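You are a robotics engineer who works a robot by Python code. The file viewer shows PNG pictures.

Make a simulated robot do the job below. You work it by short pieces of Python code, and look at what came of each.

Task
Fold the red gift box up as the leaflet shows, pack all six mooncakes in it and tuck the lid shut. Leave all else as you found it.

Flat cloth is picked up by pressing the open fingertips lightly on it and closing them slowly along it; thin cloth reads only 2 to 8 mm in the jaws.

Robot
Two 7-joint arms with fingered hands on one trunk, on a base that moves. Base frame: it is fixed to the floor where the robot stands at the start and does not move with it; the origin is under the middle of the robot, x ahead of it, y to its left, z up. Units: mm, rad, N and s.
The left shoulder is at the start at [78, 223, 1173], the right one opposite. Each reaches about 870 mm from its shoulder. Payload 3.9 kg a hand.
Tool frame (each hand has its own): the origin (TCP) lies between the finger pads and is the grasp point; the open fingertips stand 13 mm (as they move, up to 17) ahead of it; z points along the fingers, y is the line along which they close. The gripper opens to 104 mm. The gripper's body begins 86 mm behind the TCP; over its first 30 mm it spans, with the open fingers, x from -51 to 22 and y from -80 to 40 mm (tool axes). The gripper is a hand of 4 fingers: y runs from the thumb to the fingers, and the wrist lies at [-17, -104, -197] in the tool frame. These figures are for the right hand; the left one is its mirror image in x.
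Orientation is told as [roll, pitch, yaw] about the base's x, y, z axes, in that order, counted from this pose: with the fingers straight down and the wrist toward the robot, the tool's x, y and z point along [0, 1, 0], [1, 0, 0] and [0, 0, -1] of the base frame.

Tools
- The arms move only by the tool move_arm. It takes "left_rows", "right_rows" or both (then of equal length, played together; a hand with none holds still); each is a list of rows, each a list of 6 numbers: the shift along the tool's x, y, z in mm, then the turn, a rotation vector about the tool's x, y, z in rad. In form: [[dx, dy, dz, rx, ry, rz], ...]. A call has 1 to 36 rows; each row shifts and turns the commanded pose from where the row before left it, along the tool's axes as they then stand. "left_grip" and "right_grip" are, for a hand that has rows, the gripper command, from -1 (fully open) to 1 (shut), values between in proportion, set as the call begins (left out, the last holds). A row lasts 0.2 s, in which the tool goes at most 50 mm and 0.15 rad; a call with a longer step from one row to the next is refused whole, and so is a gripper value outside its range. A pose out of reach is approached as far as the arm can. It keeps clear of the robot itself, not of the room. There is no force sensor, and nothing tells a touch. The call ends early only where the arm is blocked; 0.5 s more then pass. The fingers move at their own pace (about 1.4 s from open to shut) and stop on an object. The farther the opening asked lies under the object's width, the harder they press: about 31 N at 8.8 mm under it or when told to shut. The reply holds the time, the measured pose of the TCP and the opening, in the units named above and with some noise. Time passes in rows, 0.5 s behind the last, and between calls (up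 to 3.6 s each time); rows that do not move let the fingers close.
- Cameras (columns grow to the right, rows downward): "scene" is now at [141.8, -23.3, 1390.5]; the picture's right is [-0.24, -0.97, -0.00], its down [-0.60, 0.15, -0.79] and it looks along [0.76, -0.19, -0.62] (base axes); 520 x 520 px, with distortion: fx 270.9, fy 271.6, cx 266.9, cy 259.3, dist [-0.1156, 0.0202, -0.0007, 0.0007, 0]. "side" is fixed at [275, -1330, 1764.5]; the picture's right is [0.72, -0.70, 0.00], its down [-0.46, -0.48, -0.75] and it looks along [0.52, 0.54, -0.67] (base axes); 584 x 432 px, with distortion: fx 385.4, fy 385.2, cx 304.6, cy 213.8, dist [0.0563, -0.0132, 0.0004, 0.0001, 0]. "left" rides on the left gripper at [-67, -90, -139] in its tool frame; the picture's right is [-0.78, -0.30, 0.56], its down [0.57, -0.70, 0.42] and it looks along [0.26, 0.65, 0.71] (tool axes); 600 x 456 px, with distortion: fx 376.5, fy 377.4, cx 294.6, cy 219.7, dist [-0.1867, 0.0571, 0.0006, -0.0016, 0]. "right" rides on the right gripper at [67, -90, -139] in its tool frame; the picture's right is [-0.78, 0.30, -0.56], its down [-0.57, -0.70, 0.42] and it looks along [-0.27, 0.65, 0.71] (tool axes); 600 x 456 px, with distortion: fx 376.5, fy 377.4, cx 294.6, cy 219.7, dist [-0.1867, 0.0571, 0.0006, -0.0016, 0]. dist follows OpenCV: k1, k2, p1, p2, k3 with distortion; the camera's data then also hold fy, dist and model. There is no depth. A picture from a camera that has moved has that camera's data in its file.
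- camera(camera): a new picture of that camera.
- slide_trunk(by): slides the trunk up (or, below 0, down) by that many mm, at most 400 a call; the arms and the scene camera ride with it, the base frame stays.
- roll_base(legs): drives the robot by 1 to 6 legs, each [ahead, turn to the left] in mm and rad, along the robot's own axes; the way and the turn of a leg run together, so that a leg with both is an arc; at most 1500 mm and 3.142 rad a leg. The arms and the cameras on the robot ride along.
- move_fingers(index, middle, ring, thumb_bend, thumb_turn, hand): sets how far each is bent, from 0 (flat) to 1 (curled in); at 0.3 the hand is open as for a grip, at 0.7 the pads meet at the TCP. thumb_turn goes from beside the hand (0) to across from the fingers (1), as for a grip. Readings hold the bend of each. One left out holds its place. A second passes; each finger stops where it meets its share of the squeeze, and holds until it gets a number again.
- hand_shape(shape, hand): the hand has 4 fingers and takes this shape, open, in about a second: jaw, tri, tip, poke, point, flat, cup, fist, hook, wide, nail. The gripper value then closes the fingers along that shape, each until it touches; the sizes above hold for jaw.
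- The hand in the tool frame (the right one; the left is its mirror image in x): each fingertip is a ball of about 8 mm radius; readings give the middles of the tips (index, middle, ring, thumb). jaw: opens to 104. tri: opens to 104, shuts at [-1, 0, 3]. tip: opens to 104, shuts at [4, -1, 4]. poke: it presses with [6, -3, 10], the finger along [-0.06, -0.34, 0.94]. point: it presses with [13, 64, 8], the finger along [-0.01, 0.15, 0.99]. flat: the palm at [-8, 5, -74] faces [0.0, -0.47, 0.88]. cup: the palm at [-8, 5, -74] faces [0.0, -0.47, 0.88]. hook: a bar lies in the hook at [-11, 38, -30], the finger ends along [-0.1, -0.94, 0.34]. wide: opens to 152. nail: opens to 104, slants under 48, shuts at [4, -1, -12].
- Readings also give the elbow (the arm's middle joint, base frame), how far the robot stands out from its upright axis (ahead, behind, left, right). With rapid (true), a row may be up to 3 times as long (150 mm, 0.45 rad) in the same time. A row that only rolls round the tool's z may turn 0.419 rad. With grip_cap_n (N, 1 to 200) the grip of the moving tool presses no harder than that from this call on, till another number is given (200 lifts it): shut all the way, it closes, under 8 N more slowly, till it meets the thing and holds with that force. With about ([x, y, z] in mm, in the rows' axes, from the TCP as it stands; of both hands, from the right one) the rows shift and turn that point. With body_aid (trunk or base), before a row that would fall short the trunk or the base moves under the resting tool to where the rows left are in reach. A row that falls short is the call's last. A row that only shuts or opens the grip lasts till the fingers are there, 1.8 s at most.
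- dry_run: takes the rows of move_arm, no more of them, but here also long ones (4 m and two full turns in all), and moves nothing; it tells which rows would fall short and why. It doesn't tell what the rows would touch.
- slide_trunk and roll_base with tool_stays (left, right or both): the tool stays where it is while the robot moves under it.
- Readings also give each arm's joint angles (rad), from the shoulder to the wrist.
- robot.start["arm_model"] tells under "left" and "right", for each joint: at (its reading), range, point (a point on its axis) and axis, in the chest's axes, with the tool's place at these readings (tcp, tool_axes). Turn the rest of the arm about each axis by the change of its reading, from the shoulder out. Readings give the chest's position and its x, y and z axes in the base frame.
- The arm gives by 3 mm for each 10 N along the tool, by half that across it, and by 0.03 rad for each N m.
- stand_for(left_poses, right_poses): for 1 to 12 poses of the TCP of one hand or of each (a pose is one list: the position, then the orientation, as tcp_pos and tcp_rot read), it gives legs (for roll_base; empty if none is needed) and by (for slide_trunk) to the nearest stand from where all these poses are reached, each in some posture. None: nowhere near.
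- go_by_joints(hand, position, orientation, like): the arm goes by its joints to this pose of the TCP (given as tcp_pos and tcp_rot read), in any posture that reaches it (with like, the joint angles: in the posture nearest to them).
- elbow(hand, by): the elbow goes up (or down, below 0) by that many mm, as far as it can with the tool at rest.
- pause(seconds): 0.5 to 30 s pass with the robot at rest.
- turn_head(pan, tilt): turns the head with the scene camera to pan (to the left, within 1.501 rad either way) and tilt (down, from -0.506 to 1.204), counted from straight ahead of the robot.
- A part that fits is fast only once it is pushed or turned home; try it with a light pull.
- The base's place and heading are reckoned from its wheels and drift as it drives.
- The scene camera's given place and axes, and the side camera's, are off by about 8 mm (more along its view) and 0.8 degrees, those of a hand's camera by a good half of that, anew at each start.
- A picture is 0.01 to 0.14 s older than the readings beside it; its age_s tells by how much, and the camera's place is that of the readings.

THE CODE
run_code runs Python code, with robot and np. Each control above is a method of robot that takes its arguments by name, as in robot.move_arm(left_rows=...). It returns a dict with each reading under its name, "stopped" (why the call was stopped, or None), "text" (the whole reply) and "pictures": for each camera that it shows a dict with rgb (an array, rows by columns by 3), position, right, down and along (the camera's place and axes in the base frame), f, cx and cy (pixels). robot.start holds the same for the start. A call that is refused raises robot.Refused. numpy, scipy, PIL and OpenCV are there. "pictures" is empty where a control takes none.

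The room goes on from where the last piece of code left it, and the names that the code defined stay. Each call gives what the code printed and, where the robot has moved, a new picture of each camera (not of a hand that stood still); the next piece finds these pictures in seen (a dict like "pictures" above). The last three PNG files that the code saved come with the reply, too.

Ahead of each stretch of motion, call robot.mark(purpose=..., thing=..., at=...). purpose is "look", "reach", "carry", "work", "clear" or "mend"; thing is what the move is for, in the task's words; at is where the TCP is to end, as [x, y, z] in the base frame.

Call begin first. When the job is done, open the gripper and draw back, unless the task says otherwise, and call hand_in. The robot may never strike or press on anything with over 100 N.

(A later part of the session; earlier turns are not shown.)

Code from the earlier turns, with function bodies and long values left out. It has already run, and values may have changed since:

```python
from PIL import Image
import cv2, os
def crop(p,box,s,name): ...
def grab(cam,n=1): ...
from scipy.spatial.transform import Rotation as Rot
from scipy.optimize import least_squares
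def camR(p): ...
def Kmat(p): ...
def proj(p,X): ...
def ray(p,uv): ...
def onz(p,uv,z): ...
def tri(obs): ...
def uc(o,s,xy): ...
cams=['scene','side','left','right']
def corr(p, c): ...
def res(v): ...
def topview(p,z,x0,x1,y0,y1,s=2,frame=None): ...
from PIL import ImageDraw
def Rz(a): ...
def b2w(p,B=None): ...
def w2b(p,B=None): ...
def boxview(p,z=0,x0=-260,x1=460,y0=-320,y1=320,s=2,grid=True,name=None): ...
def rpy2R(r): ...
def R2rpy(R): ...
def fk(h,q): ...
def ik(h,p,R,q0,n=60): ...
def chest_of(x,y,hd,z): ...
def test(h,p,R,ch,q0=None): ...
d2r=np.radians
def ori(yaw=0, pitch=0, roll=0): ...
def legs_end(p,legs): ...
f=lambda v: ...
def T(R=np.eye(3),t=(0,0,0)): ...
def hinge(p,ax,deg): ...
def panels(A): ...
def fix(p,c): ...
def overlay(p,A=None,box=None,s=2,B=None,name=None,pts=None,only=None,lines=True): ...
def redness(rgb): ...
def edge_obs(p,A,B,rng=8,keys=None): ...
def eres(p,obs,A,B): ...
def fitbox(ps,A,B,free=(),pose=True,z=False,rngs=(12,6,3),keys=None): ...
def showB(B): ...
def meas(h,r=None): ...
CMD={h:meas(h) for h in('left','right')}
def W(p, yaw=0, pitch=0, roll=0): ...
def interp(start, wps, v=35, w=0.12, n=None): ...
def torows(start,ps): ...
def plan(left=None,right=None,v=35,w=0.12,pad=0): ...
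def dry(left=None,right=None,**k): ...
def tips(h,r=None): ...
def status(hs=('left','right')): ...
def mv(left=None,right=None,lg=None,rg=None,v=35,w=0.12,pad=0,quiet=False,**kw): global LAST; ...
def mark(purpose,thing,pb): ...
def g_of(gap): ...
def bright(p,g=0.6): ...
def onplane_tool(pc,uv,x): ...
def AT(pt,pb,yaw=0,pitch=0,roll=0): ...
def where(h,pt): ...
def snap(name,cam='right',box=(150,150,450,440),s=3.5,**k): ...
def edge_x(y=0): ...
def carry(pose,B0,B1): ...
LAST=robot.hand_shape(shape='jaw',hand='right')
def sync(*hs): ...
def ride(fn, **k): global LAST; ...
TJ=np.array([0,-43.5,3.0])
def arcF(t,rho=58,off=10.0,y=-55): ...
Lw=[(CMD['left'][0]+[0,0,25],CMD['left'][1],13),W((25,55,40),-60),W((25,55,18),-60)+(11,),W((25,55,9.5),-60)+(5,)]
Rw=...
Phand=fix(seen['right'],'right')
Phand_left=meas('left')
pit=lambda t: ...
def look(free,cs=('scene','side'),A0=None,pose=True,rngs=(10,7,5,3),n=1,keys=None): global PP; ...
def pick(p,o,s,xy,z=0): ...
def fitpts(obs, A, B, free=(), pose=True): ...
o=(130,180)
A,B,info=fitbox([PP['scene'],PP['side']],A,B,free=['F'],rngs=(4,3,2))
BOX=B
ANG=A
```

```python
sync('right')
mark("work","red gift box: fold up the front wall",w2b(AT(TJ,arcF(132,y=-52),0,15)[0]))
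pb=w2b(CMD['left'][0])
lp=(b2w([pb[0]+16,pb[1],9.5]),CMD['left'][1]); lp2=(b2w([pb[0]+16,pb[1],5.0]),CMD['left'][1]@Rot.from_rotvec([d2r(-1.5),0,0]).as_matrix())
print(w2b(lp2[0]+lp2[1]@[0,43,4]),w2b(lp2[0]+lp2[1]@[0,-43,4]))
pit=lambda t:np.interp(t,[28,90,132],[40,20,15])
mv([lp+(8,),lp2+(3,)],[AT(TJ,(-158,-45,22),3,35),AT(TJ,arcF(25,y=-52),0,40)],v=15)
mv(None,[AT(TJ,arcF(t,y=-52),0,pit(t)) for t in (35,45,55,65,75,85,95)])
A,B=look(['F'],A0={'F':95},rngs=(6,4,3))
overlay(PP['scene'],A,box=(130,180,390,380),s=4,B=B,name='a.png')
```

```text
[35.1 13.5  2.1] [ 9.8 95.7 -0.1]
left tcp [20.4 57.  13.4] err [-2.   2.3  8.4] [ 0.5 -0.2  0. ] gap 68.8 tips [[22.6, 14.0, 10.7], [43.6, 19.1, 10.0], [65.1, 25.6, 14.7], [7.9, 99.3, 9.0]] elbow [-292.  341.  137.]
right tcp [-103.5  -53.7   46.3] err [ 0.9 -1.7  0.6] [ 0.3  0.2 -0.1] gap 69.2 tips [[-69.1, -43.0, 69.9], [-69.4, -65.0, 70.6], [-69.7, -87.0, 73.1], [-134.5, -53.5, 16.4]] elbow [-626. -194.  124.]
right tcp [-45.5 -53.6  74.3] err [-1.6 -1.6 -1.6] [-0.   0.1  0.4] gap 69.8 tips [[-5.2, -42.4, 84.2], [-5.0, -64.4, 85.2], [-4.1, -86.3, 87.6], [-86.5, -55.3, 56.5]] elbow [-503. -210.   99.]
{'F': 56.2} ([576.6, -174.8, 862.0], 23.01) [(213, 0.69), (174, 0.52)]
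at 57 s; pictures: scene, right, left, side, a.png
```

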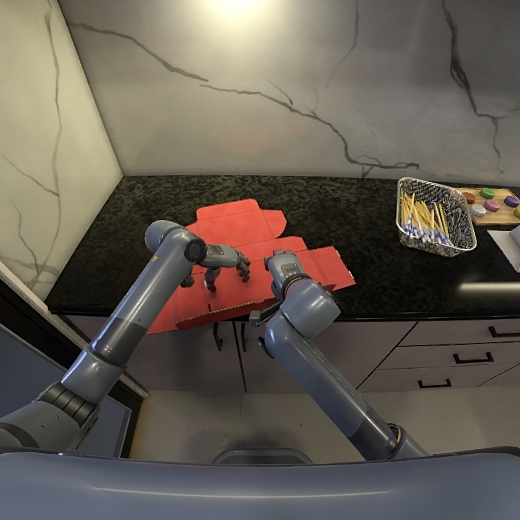

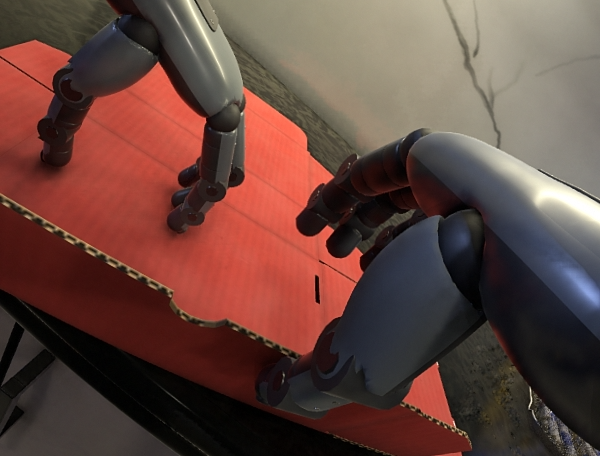

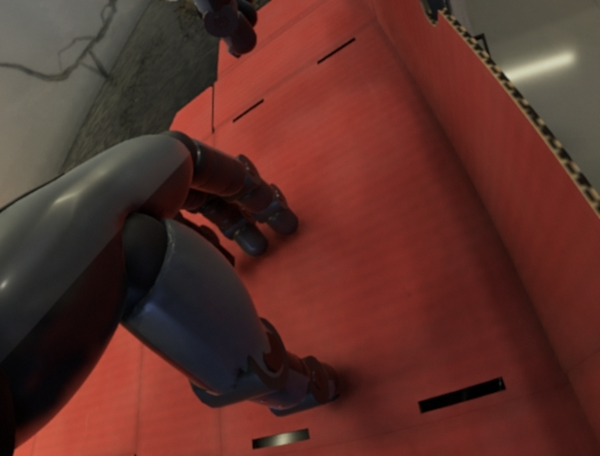

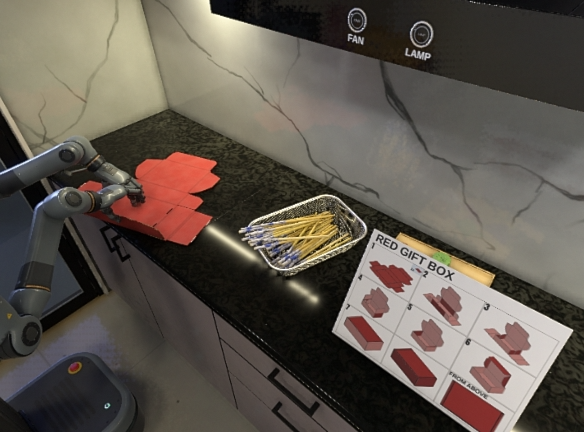

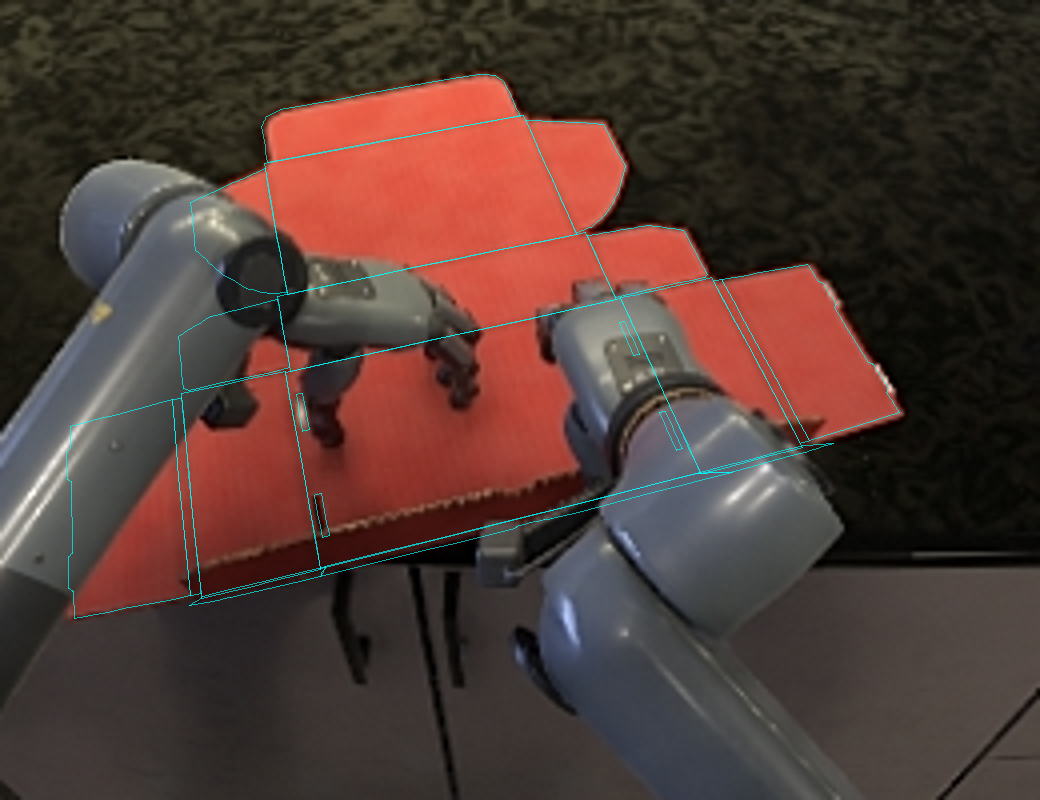

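```python
o=(130,180)
A,B=fitpts([(PP['scene'],uc(o,4,(903,412)),'Ir',1),(PP['scene'],uc(o,4,(811,263)),'Ir',10),(PP['scene'],uc(o,4,(606,123)),'Dr',5),(PP['scene'],uc(o,4,(826,419)),'EFr',3),(PP['scene'],uc(o,4,(327,530)),'F',2),(PP['scene'],uc(o,4,(67,618)),'Il',1)],{'F':77},B,['F'])
A2,B,info=fitbox([PP['scene'],PP['side']],A,B,rngs=(3,2)); print(showB(B),info)
BOX=B; ANG=A; status(); print('edge',[edge_x(y) for y in(-260,0,260)])
overlay(bright(PP['right']),s=2,name='b.png',pts=b2w(tips('right')))
# hand silhouette in its own plane, from the earlier side-on picture of the left hand
p,R=Phand_left
def toolplane(pic,p,R,x,y0=-170,y1=110,z0=-230,z1=30,s=4):
    ys=np.arange(y0,y1,1/s); zs=np.arange(z0,z1,1/s); Z,Y=np.meshgrid(zs,ys,indexing='ij')
    pts=p+np.c_[np.full(Y.size,x),Y.ravel(),Z.ravel()]@R.T; uv=proj(pic,pts).astype(np.float32)
    im=Image.fromarray(cv2.remap(bright(pic)['rgb'],uv[:,0].reshape(Y.shape),uv[:,1].reshape(Y.shape),cv2.INTER_CUBIC)); d=ImageDraw.Draw(im,'RGBA')
    for y in range(-160,y1,20): d.line([((y-y0)*s,0),((y-y0)*s,im.height)],fill=(0,255,255,70)); d.text(((y-y0)*s,2),str(y),fill=(255,255,0))
    for z in range(-220,z1,20): d.line([(0,(z-z0)*s),(im.width,(z-z0)*s)],fill=(0,255,255,70)); d.text((2,(z-z0)*s),str(z),fill=(255,0,0))
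    return im
toolplane(Phand,p,R,-10).save('a.png')
```

```text
{'F': 74.6} ([577.6, -177.0, 862.0], 22.97) res 2.8
([576.8, -174.5, 862.0], 23.01) [(188, 0.63), (168, 0.49)]
left tcp [11.4 57.7 13.4] err [0.2 2.6 8.4] [ 0.5 -0.4 -0.1] gap 68.9 tips [[9.1, 14.6, 10.8], [30.6, 17.6, 10.2], [52.6, 21.9, 14.9], [4.6, 99.8, 9.4]] elbow [-270.  371.  140.]
right tcp [-67.3 -45.9  74.3] err [-1.8 -1.4 -1.6] [-0.   0.1  0.4] gap 69.8 tips [[-26.1, -38.7, 84.2], [-28.1, -60.6, 85.2], [-29.4, -82.6, 87.6], [-108.3, -43.4, 56.5]] elbow [-538. -155.   99.]
edge [np.float64(-178.210348354664), np.float64(-99.64647628217084), np.float64(-21.082604209677683)]
at 57 s; pictures: b.png, a.png
```

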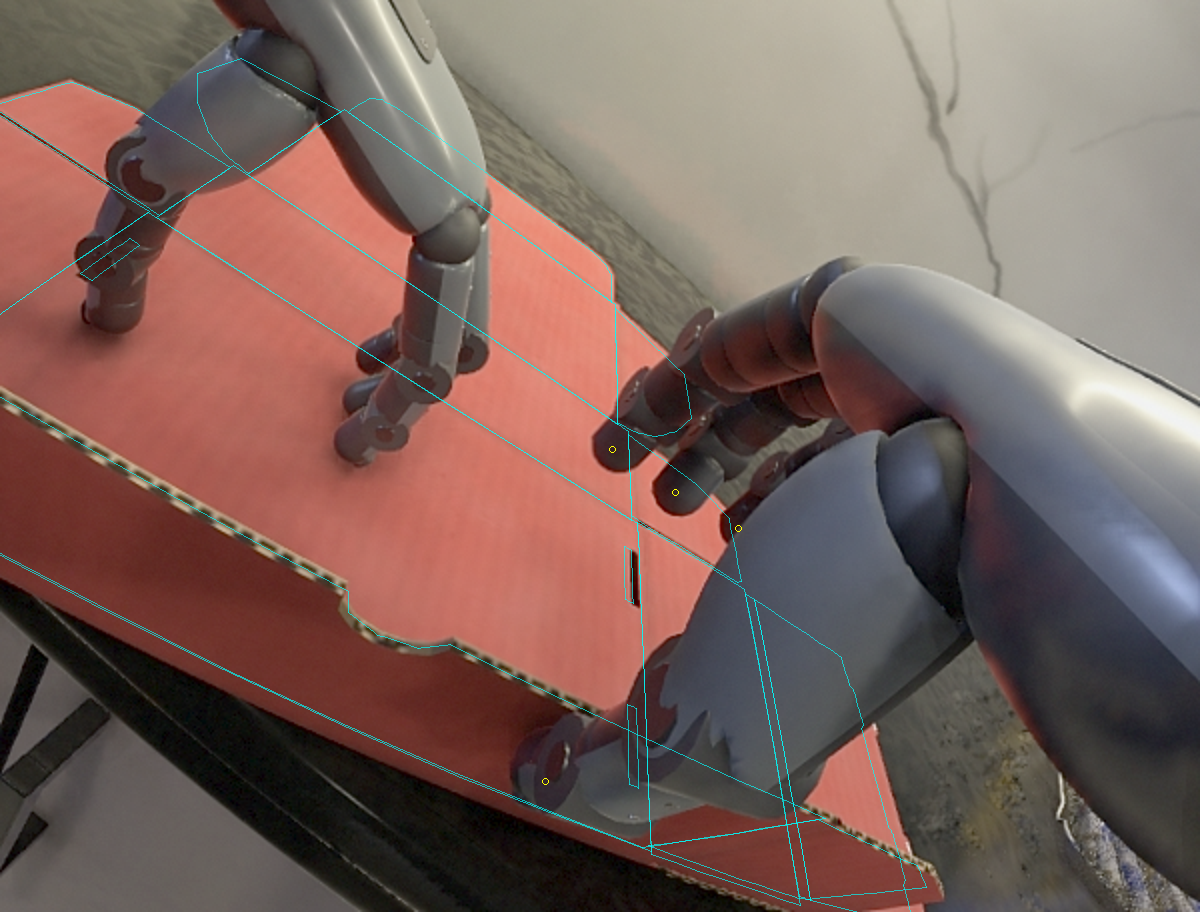

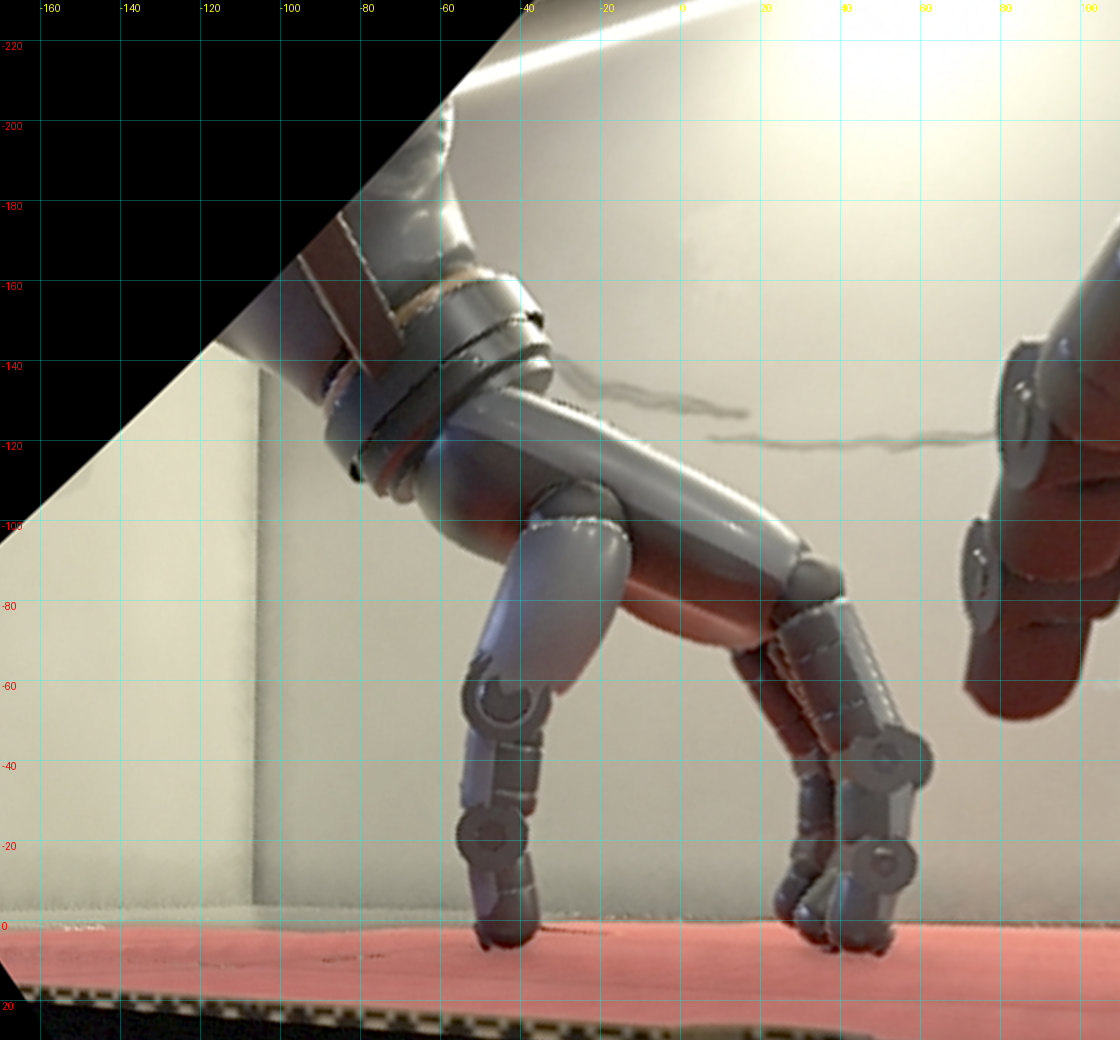

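```python
sync('right')
def onF(t,rho,y,off=0): return arcF(t,rho,off,y)
pp=onF(43,51,-40,1.3)
mark("reach","red gift box: pinch the front wall",pp)
mv(None,[W(onF(60,56,-42,-8),0,33),W(onF(43,53,-40,0),0,47)],rg=g_of(40),v=12,w=0.09)
A,B=look(['F'],A0={'F':43},rngs=(4,3,2))
overlay(bright(PP['right']),A,B=B,s=2,name='b.png',pts=b2w(tips('right')))
overlay(PP['scene'],A,box=(130,180,390,380),s=4,B=B,name='a.png')
```

```text
right tcp [-115.8  -40.4   36.4] err [ 1.9 -0.4  0.3] [ 0.2  0.3 -0.5] gap 39.9 tips [[-93.4, -31.2, 54.0], [-94.0, -51.8, 54.3], [-96.2, -72.4, 56.2], [-134.5, -39.8, 12.7]] elbow [-642. -189.  132.]
{'F': 37.5} ([577.1, -172.7, 862.0], 24.2) [(218, 0.31), (210, 0.39)]
at 59 s; pictures: scene, right, side, b.png, a.png
```

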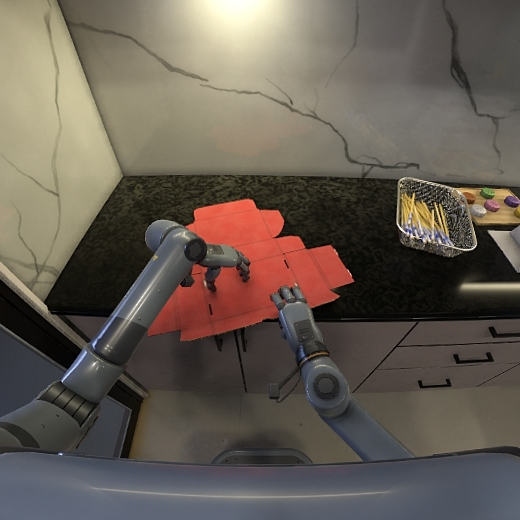

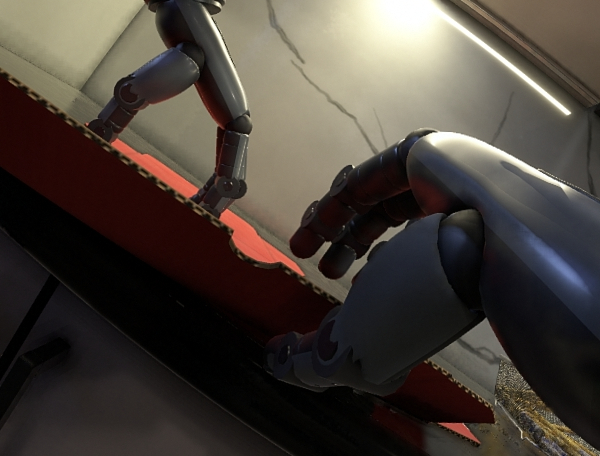

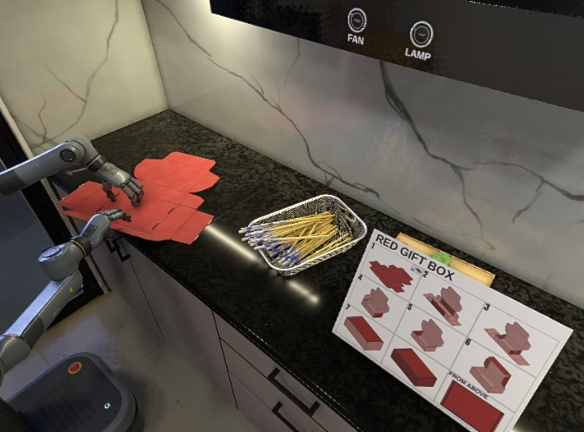

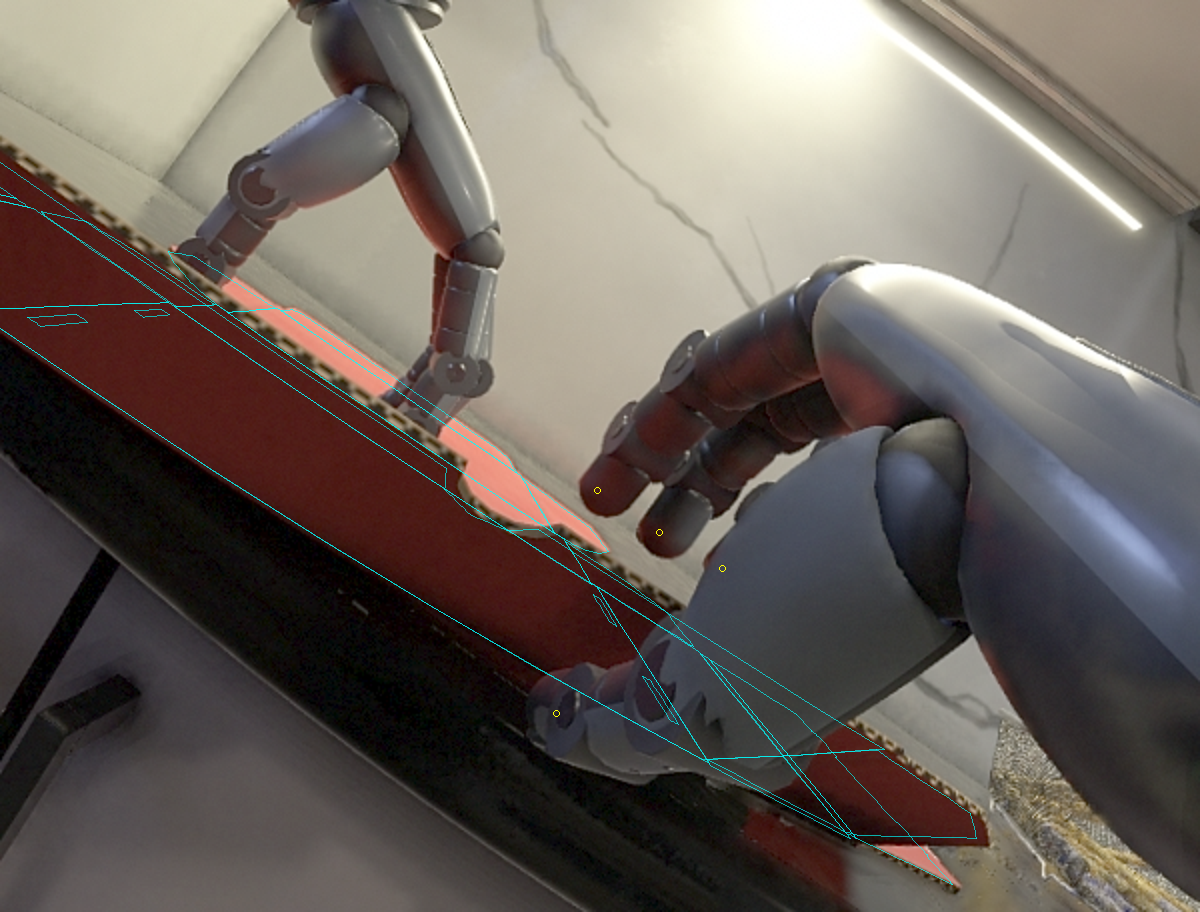

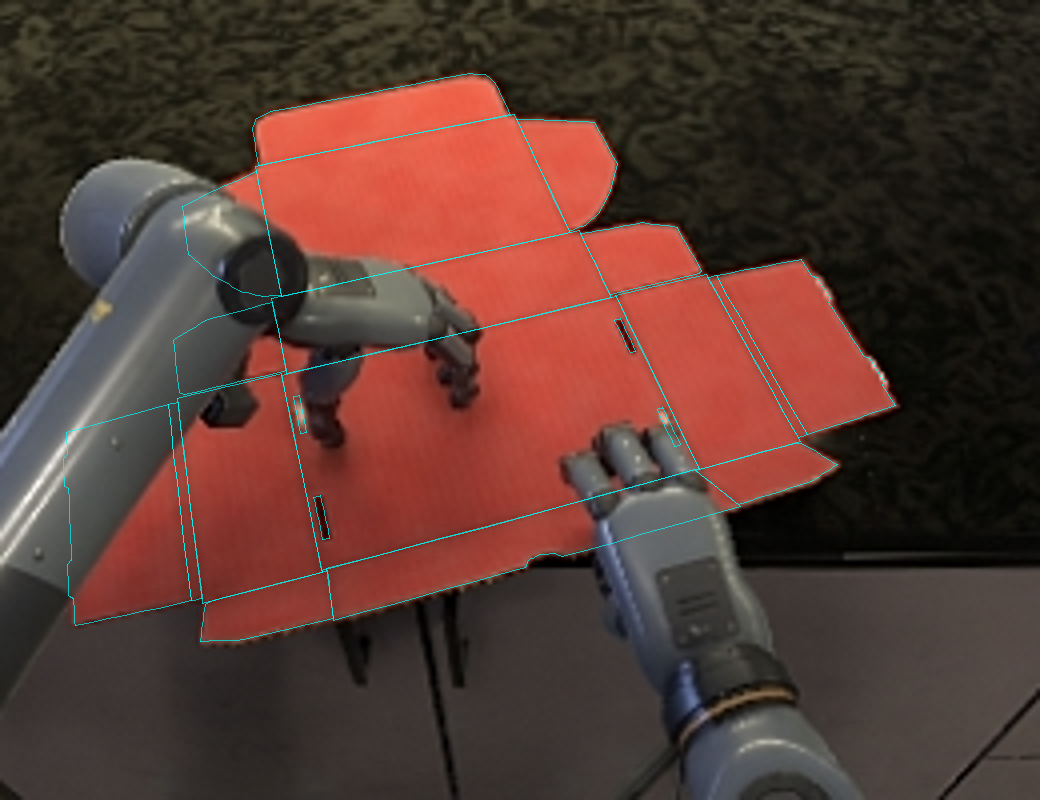

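```python
BOX=B; ANG={'F':39}
sync('right')
mv(None,[W(onF(39,52,-40,1.0),0,50)],rg=1,v=4,pad=3,grip_cap_n=15)
print(LAST['right_fingertips'])
mark("reach","red gift box: left index under the back wall",(140,290,60))
CMD['left']=(CMD['left'][0],CMD['left'][1])
mv([(CMD['left'][0]+[0,0,40],CMD['left'][1],20),W((70,250,90),-80)],v=40)
LAST=robot.move_fingers(hand='left',index=0,middle=1,ring=1,thumb_bend=0.75)
sync('left')
print(LAST['left_fingertips'],LAST['left_bend'])
```

```text
right tcp [-118.6  -40.7   31.6] err [ 1.4 -0.7 -0.3] [ 0.4 -0.2  0.3] gap 0.0 tips [[-111.0, -34.5, 33.8], [-111.3, -51.3, 34.6], [-114.1, -70.7, 36.6], [-122.5, -39.9, 20.5]] elbow [-638. -210.  140.]
[[6.2, 6.6, 4.5], [-10.6, 7.0, 3.7], [-30.0, 6.8, 0.1], [0.8, -11.0, 4.1]]
left tcp [ 66.3 253.6  89.6] err [-3.7  3.6 -0.4] [-0.3 -0.2  0. ] gap 71.2 tips [[63.0, 210.7, 86.4], [84.5, 213.2, 85.5], [106.7, 216.9, 90.0], [58.9, 297.2, 85.6]] elbow [-256.  461.  176.]
[[-15.1, 87.1, -14.4], [11.1, -2.0, -13.2], [29.0, -3.0, -13.6], [-5.7, 0.1, 0.5]] [0.07, 0.78, 0.77, 0.76, 0.99]
at 64 s; pictures: scene, right, left, side
```

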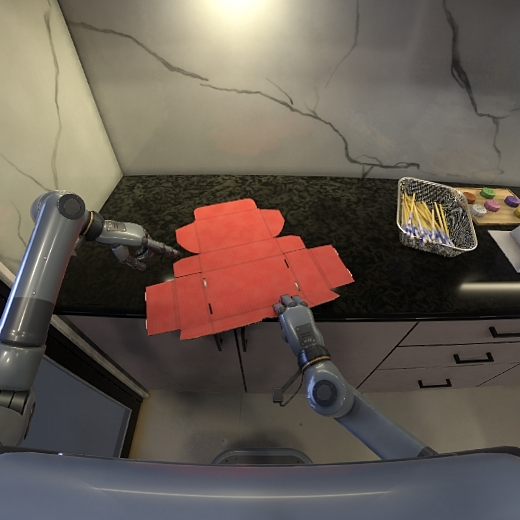

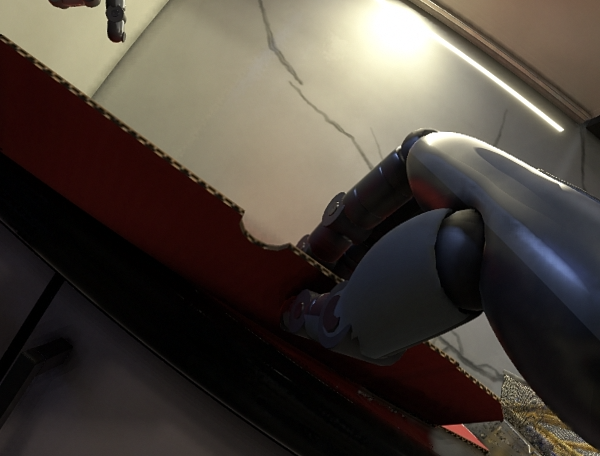

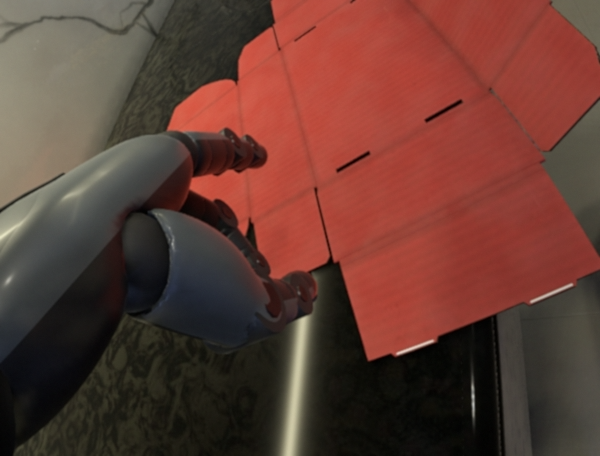

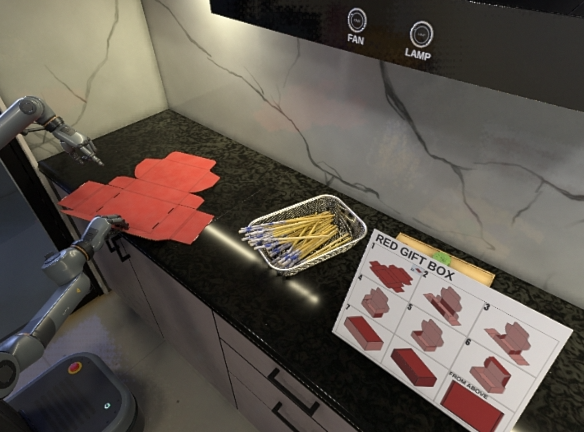

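```python
r=robot.camera(camera='left'); print(r.keys())
import json; nj=json.load(open('now.json')); print(str(nj)[:1500])
overlay(bright(fix(seen['scene'],'scene')),box=(60,190,220,300),s=7,name='a.png',lines=False)
overlay(bright(fix(seen['side'],'side')),box=(20,100,140,200),s=9,name='b.png',lines=False)
```

```text
dict_keys(['stopped', 'text', 'taken', 'pictures'])
{'scene': 'pics/172_scene', 'right': 'pics/172_right', 'left': 'pics/172_left', 'side': 'pics/172_side'}
at 64 s; pictures: a.png, b.png
```

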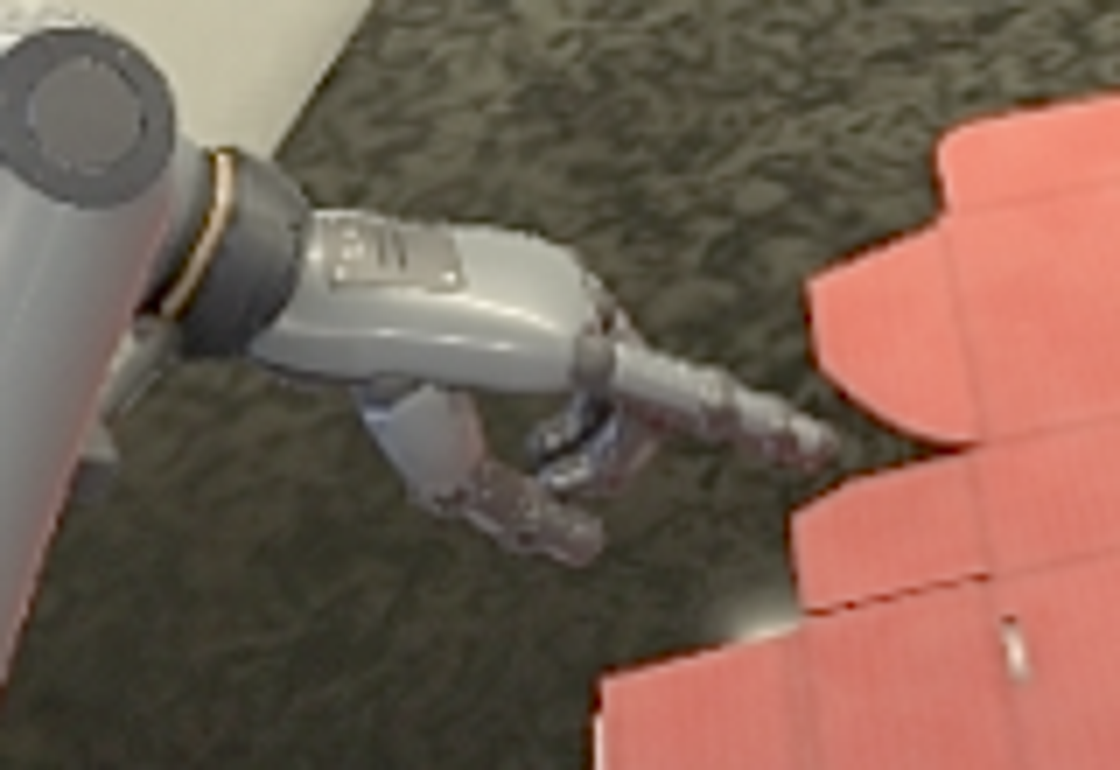

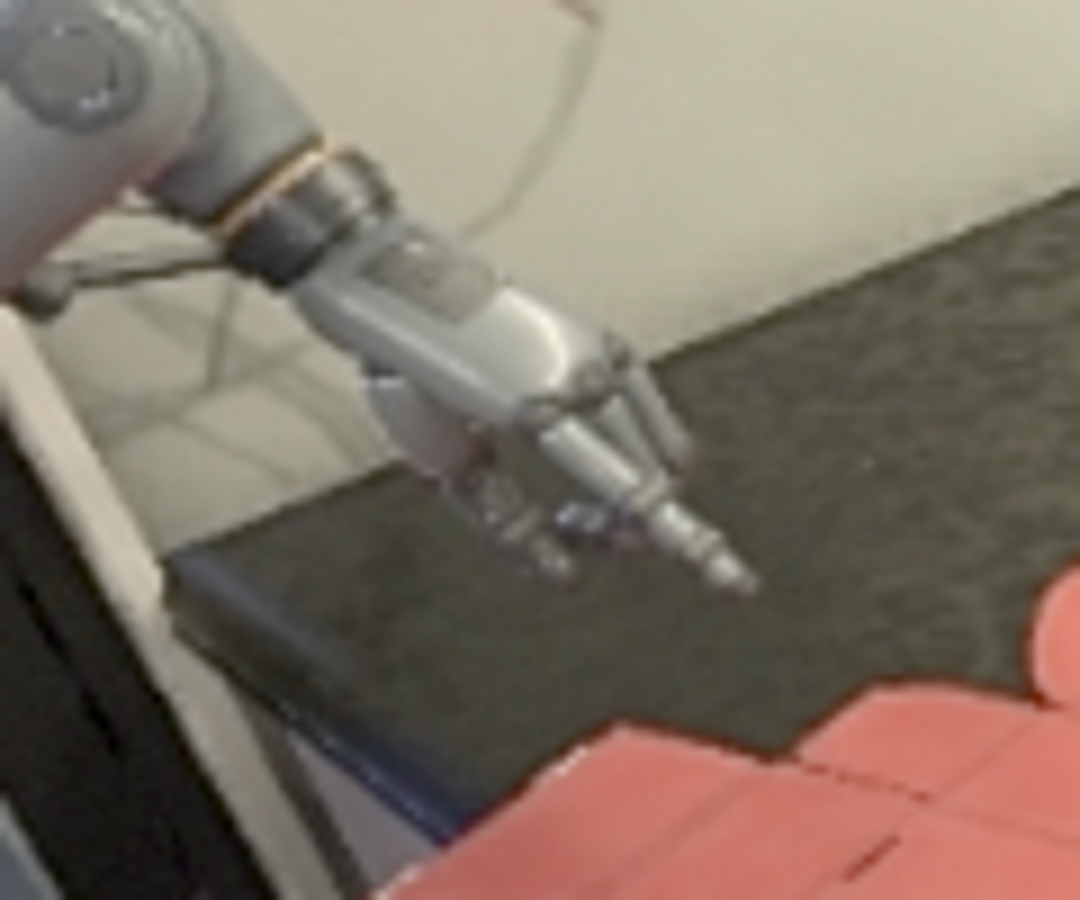

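```python
LAST=robot.move_fingers(hand='left',thumb_bend=1.0); print(LAST['left_fingertips'],LAST['left_bend'])
sync('right')
def about_y(pose,x,z,deg):
    # turn a world pose about the box-frame axis along y through (x,z); deg>0 raises what lies in front of it
    ax=Rz(BOX['th'])@np.array([0,1,0.]); Rr=Rot.from_rotvec(ax*d2r(deg)).as_matrix(); o=b2w((x,0,z))
    return o+Rr@(pose[0]-o),Rr@pose[1]
R_down=CMD['right']
IP=np.array(LAST['left_fingertips'][0]); print(IP)
mark("carry","red gift box: lift its front to get under the back wall",w2b(about_y(R_down,377,0,13)[0]))
dry([AT(IP,(140,225,50),-88,0)],[about_y(R_down,377,0,a) for a in(3,7,10,13)])
```

```text
[[-17.7, 97.3, -25.9], [11.3, -16.0, -45.4], [29.0, -20.6, -50.0], [-13.3, 34.7, -33.2]] [0.0, 0.94, 0.93, 1.0, 0.99]
[-17.7  97.3 -25.9]
4 every row is in reach
left fingertips at the last pose, as now bent (base frame): [[616.0, 91.0, 914.0], [590.0, 205.0, 934.0], [605.0, 217.0, 937.0], [591.0, 149.0, 921.0]]
right fingertips at the last pose, as now bent (base frame): [[505.0, -240.0, 1006.0], [513.0, -256.0, 1006.0], [519.0, -274.0, 1007.0], [498.0, -251.0, 997.0]]
at 65 s; pictures: scene, left, side
```

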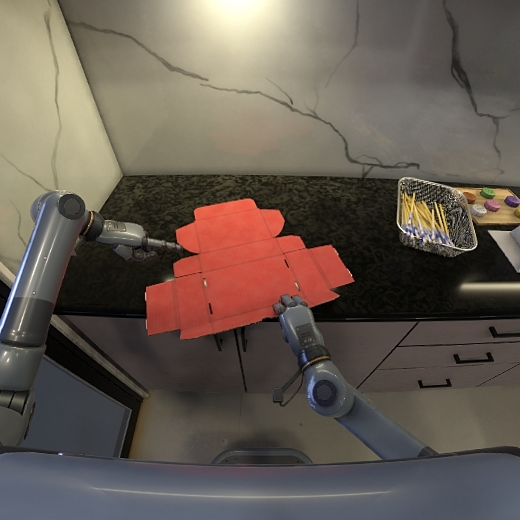

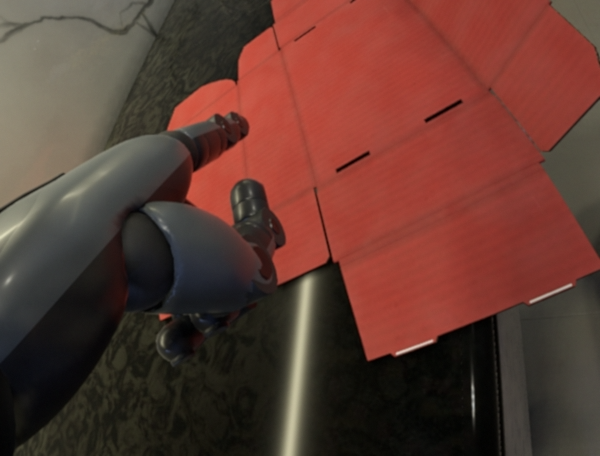

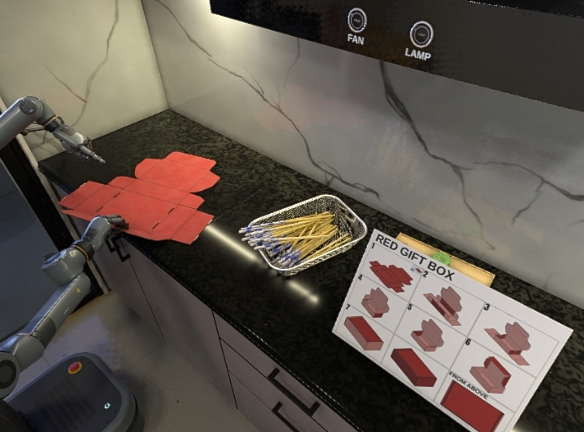

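```python
mv([AT(IP,(125,235,75),-86,4)+(14,),AT(IP,(132,222,29),-90,8)+(14,)],[about_y(R_down,377,0,a) for a in(1.5,4,7,10,13,15,16)])
PP={c:fix(grab(c,1),c) for c in cams}
overlay(bright(PP['left']),s=2,name='a.png',lines=False,pts=b2w(tips('left')))
overlay(PP['side'],box=(20,100,240,280),s=5,name='b.png',lines=False)
```

```text
left tcp [151.5 315.1  -8.8] err [1.8 0.4 1.4] [ 0.2 -0.2  0.2] gap 45.9 tips [[134.9, 223.9, 28.2], [161.8, 329.8, 45.9], [180.4, 334.0, 49.9], [138.1, 285.3, 28.8]] elbow [-177.  420.  219.]
right tcp [-90.3 -38.7 166.8] err [0.1 0.4 0.1] [-0.2  0.2 -0.3] gap 0.0 tips [[-84.2, -30.4, 166.5], [-84.3, -48.8, 167.1], [-87.4, -68.4, 168.9], [-96.4, -38.3, 159.8]] elbow [-554. -218.  126.]
at 69 s; pictures: scene, right, left, side, a.png, b.png
```

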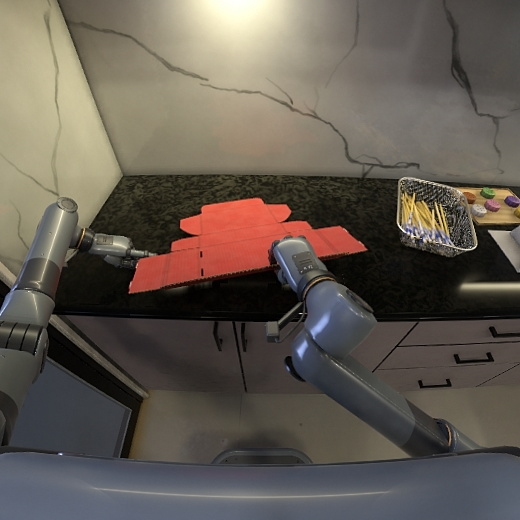

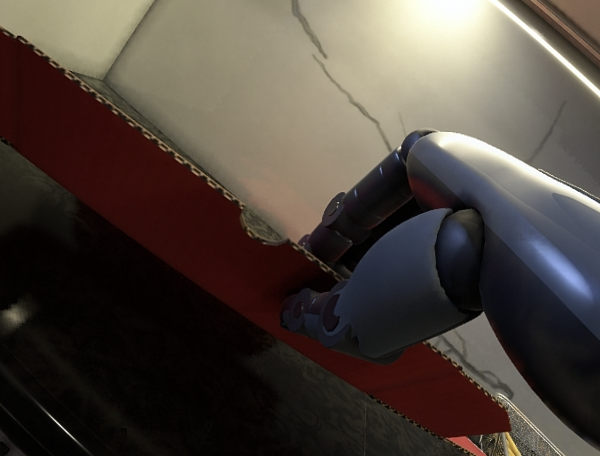

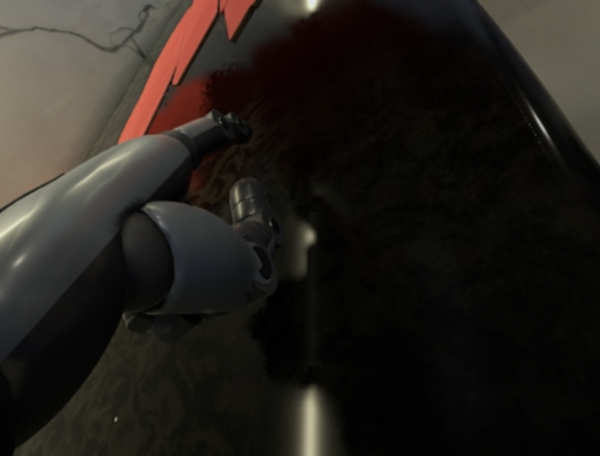

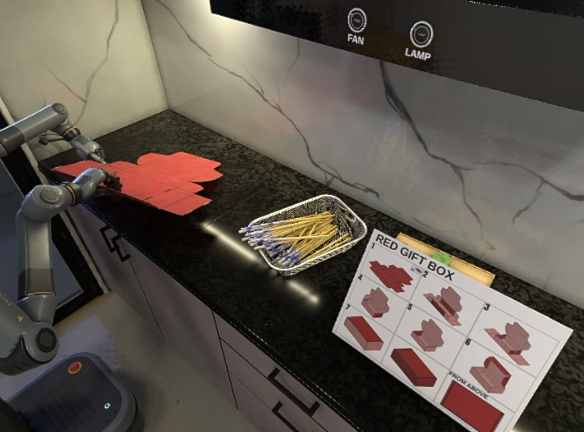

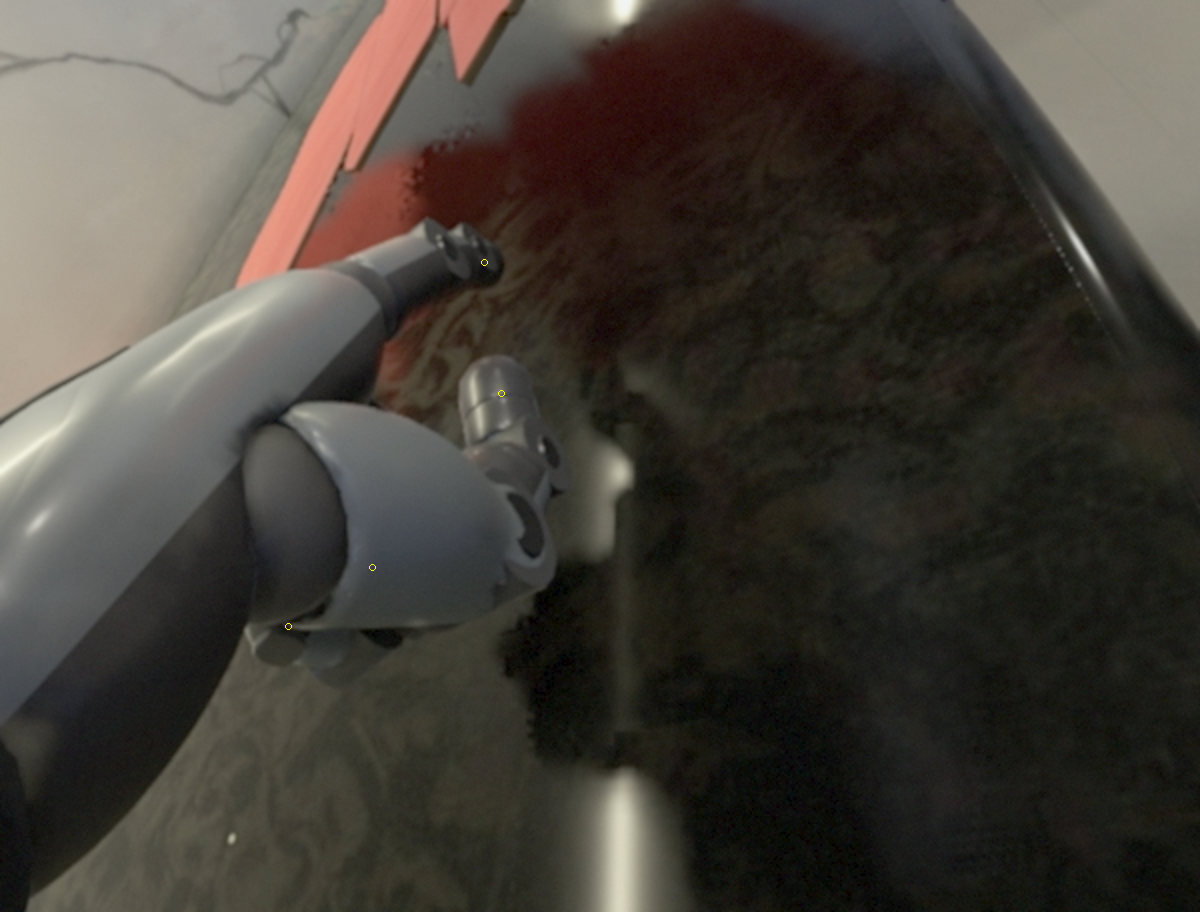

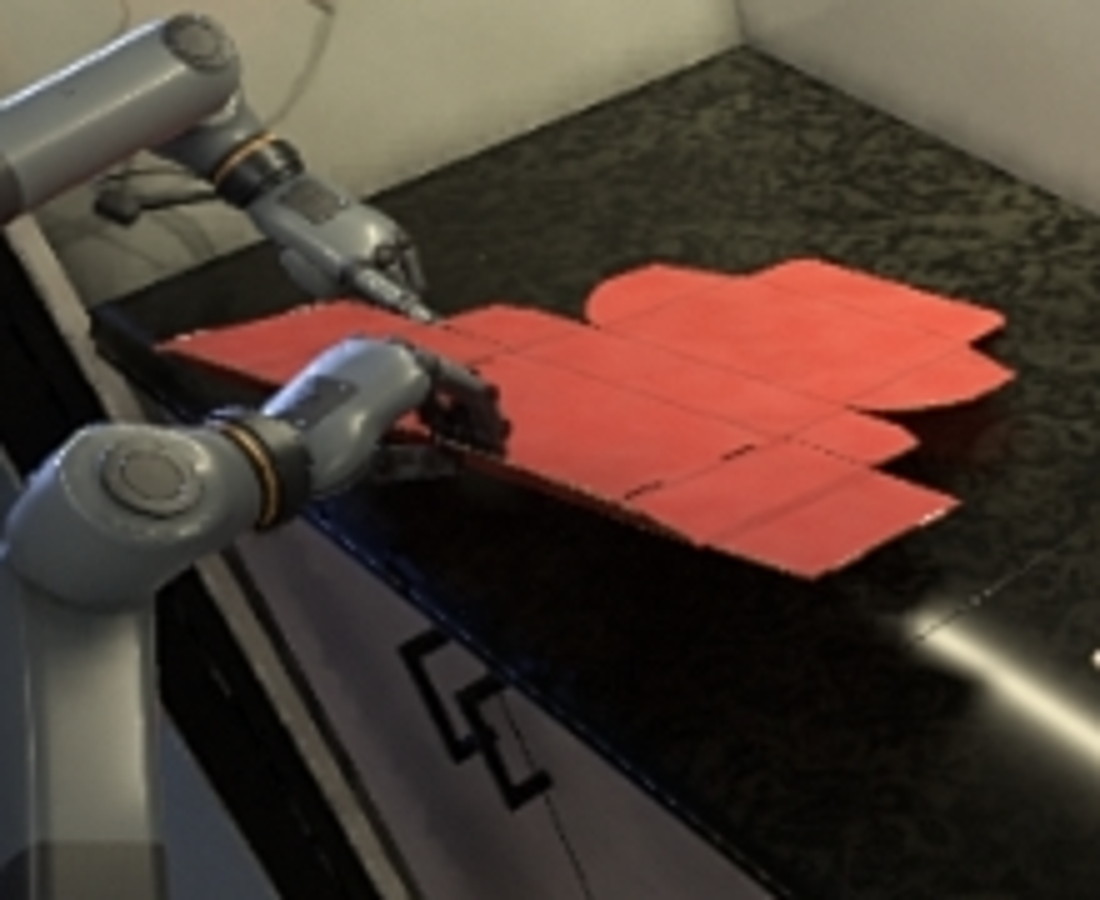

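```python
def fit6(ps,A,B,free,M0,rngs=(10,6,4,3)):
    # box with a full rigid offset M (in the box frame): handled by moving the cameras the other way
    def cam(p,v):
        Rm=Rot.from_rotvec(v[3:6]/200).as_matrix(); Rw=Rz(B['th'])@Rm@Rz(B['th']).T; tw=Rz(B['th'])@v[:3]
        q=dict(p); q['position']=Rw.T@(p['position']-B['c']-tw)+B['c']
        for k in('right','down','along'): q[k]=Rw.T@p[k]
        return q
    v=np.r_[M0,np.zeros(len(free))]
    mk=lambda v:{**A,**{k:A.get(k,0)+v[6+i] for i,k in enumerate(free)}}
    for rng in rngs:
        ob=[edge_obs(cam(p,v),mk(v),B,rng) for p in ps]; v0=v.copy()
        v=least_squares(lambda v:np.r_[np.concatenate([eres(cam(p,v),o,mk(v),B) for p,o in zip(ps,ob)]),(v-v0)*0.03],v,loss='cauchy',f_scale=max(0.7,rng/4)).x
    Rm=Rot.from_rotvec(v[3:6]/200).as_matrix()
    print('shift',v[:3],'rot deg',np.degrees(v[3:6]/200),{k:round(float(x),1) for k,x in mk(v).items()},[(len(o),np.median(np.abs(eres(cam(p,v),o,mk(v),B))).round(2)) for p,o in zip(ps,ob) if o])
    return mk(v),(lambda X:np.array(X)@Rm.T+v[:3]),(lambda p:cam(p,v))
a=d2r(16); M0=np.r_[377-377*np.cos(a),0,377*np.sin(a),0,a*200,0]
A6,tf6,cam6=fit6([PP['scene'],PP['side']],ANG,BOX,['B','L','T'],M0)
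Pn=panels(A6)
for k in('EBl','B','Dl'): print(k,tf6(Pn[k]).round())
overlay(cam6(PP['side']),A6,box=(20,100,240,280),s=5,name='b.png')
overlay(bright(cam6(PP['left'])),A6,s=2,name='a.png')
```

```text
shift [  5.6 -25.  135.8] rot deg [ 5.8 11.7  0.9] {'F': 39.0, 'B': -26.5, 'L': 33.2, 'T': -30.9} [(385, np.float64(0.46)), (394, np.float64(0.87))]
EBl [[ 85.  97. 130.]
 [ 85. 168. 137.]
 [ 87. 172. 136.]
 [126. 175. 105.]
 [136. 152.  95.]
 [138. 102.  88.]]
B [[  84. -143.  107.]
 [ 143. -138.   62.]
 [ 141.  102.   86.]
 [  83.   97.  132.]]
Dl [[142.  95.  85.]
 [145. 109.  87.]
 [155. 124.  87.]
 [177. 142.  87.]
 [207. 159.  86.]
 [263. 160.  81.]
 [288.  97.  73.]]
at 69 s; pictures: b.png, a.png
```

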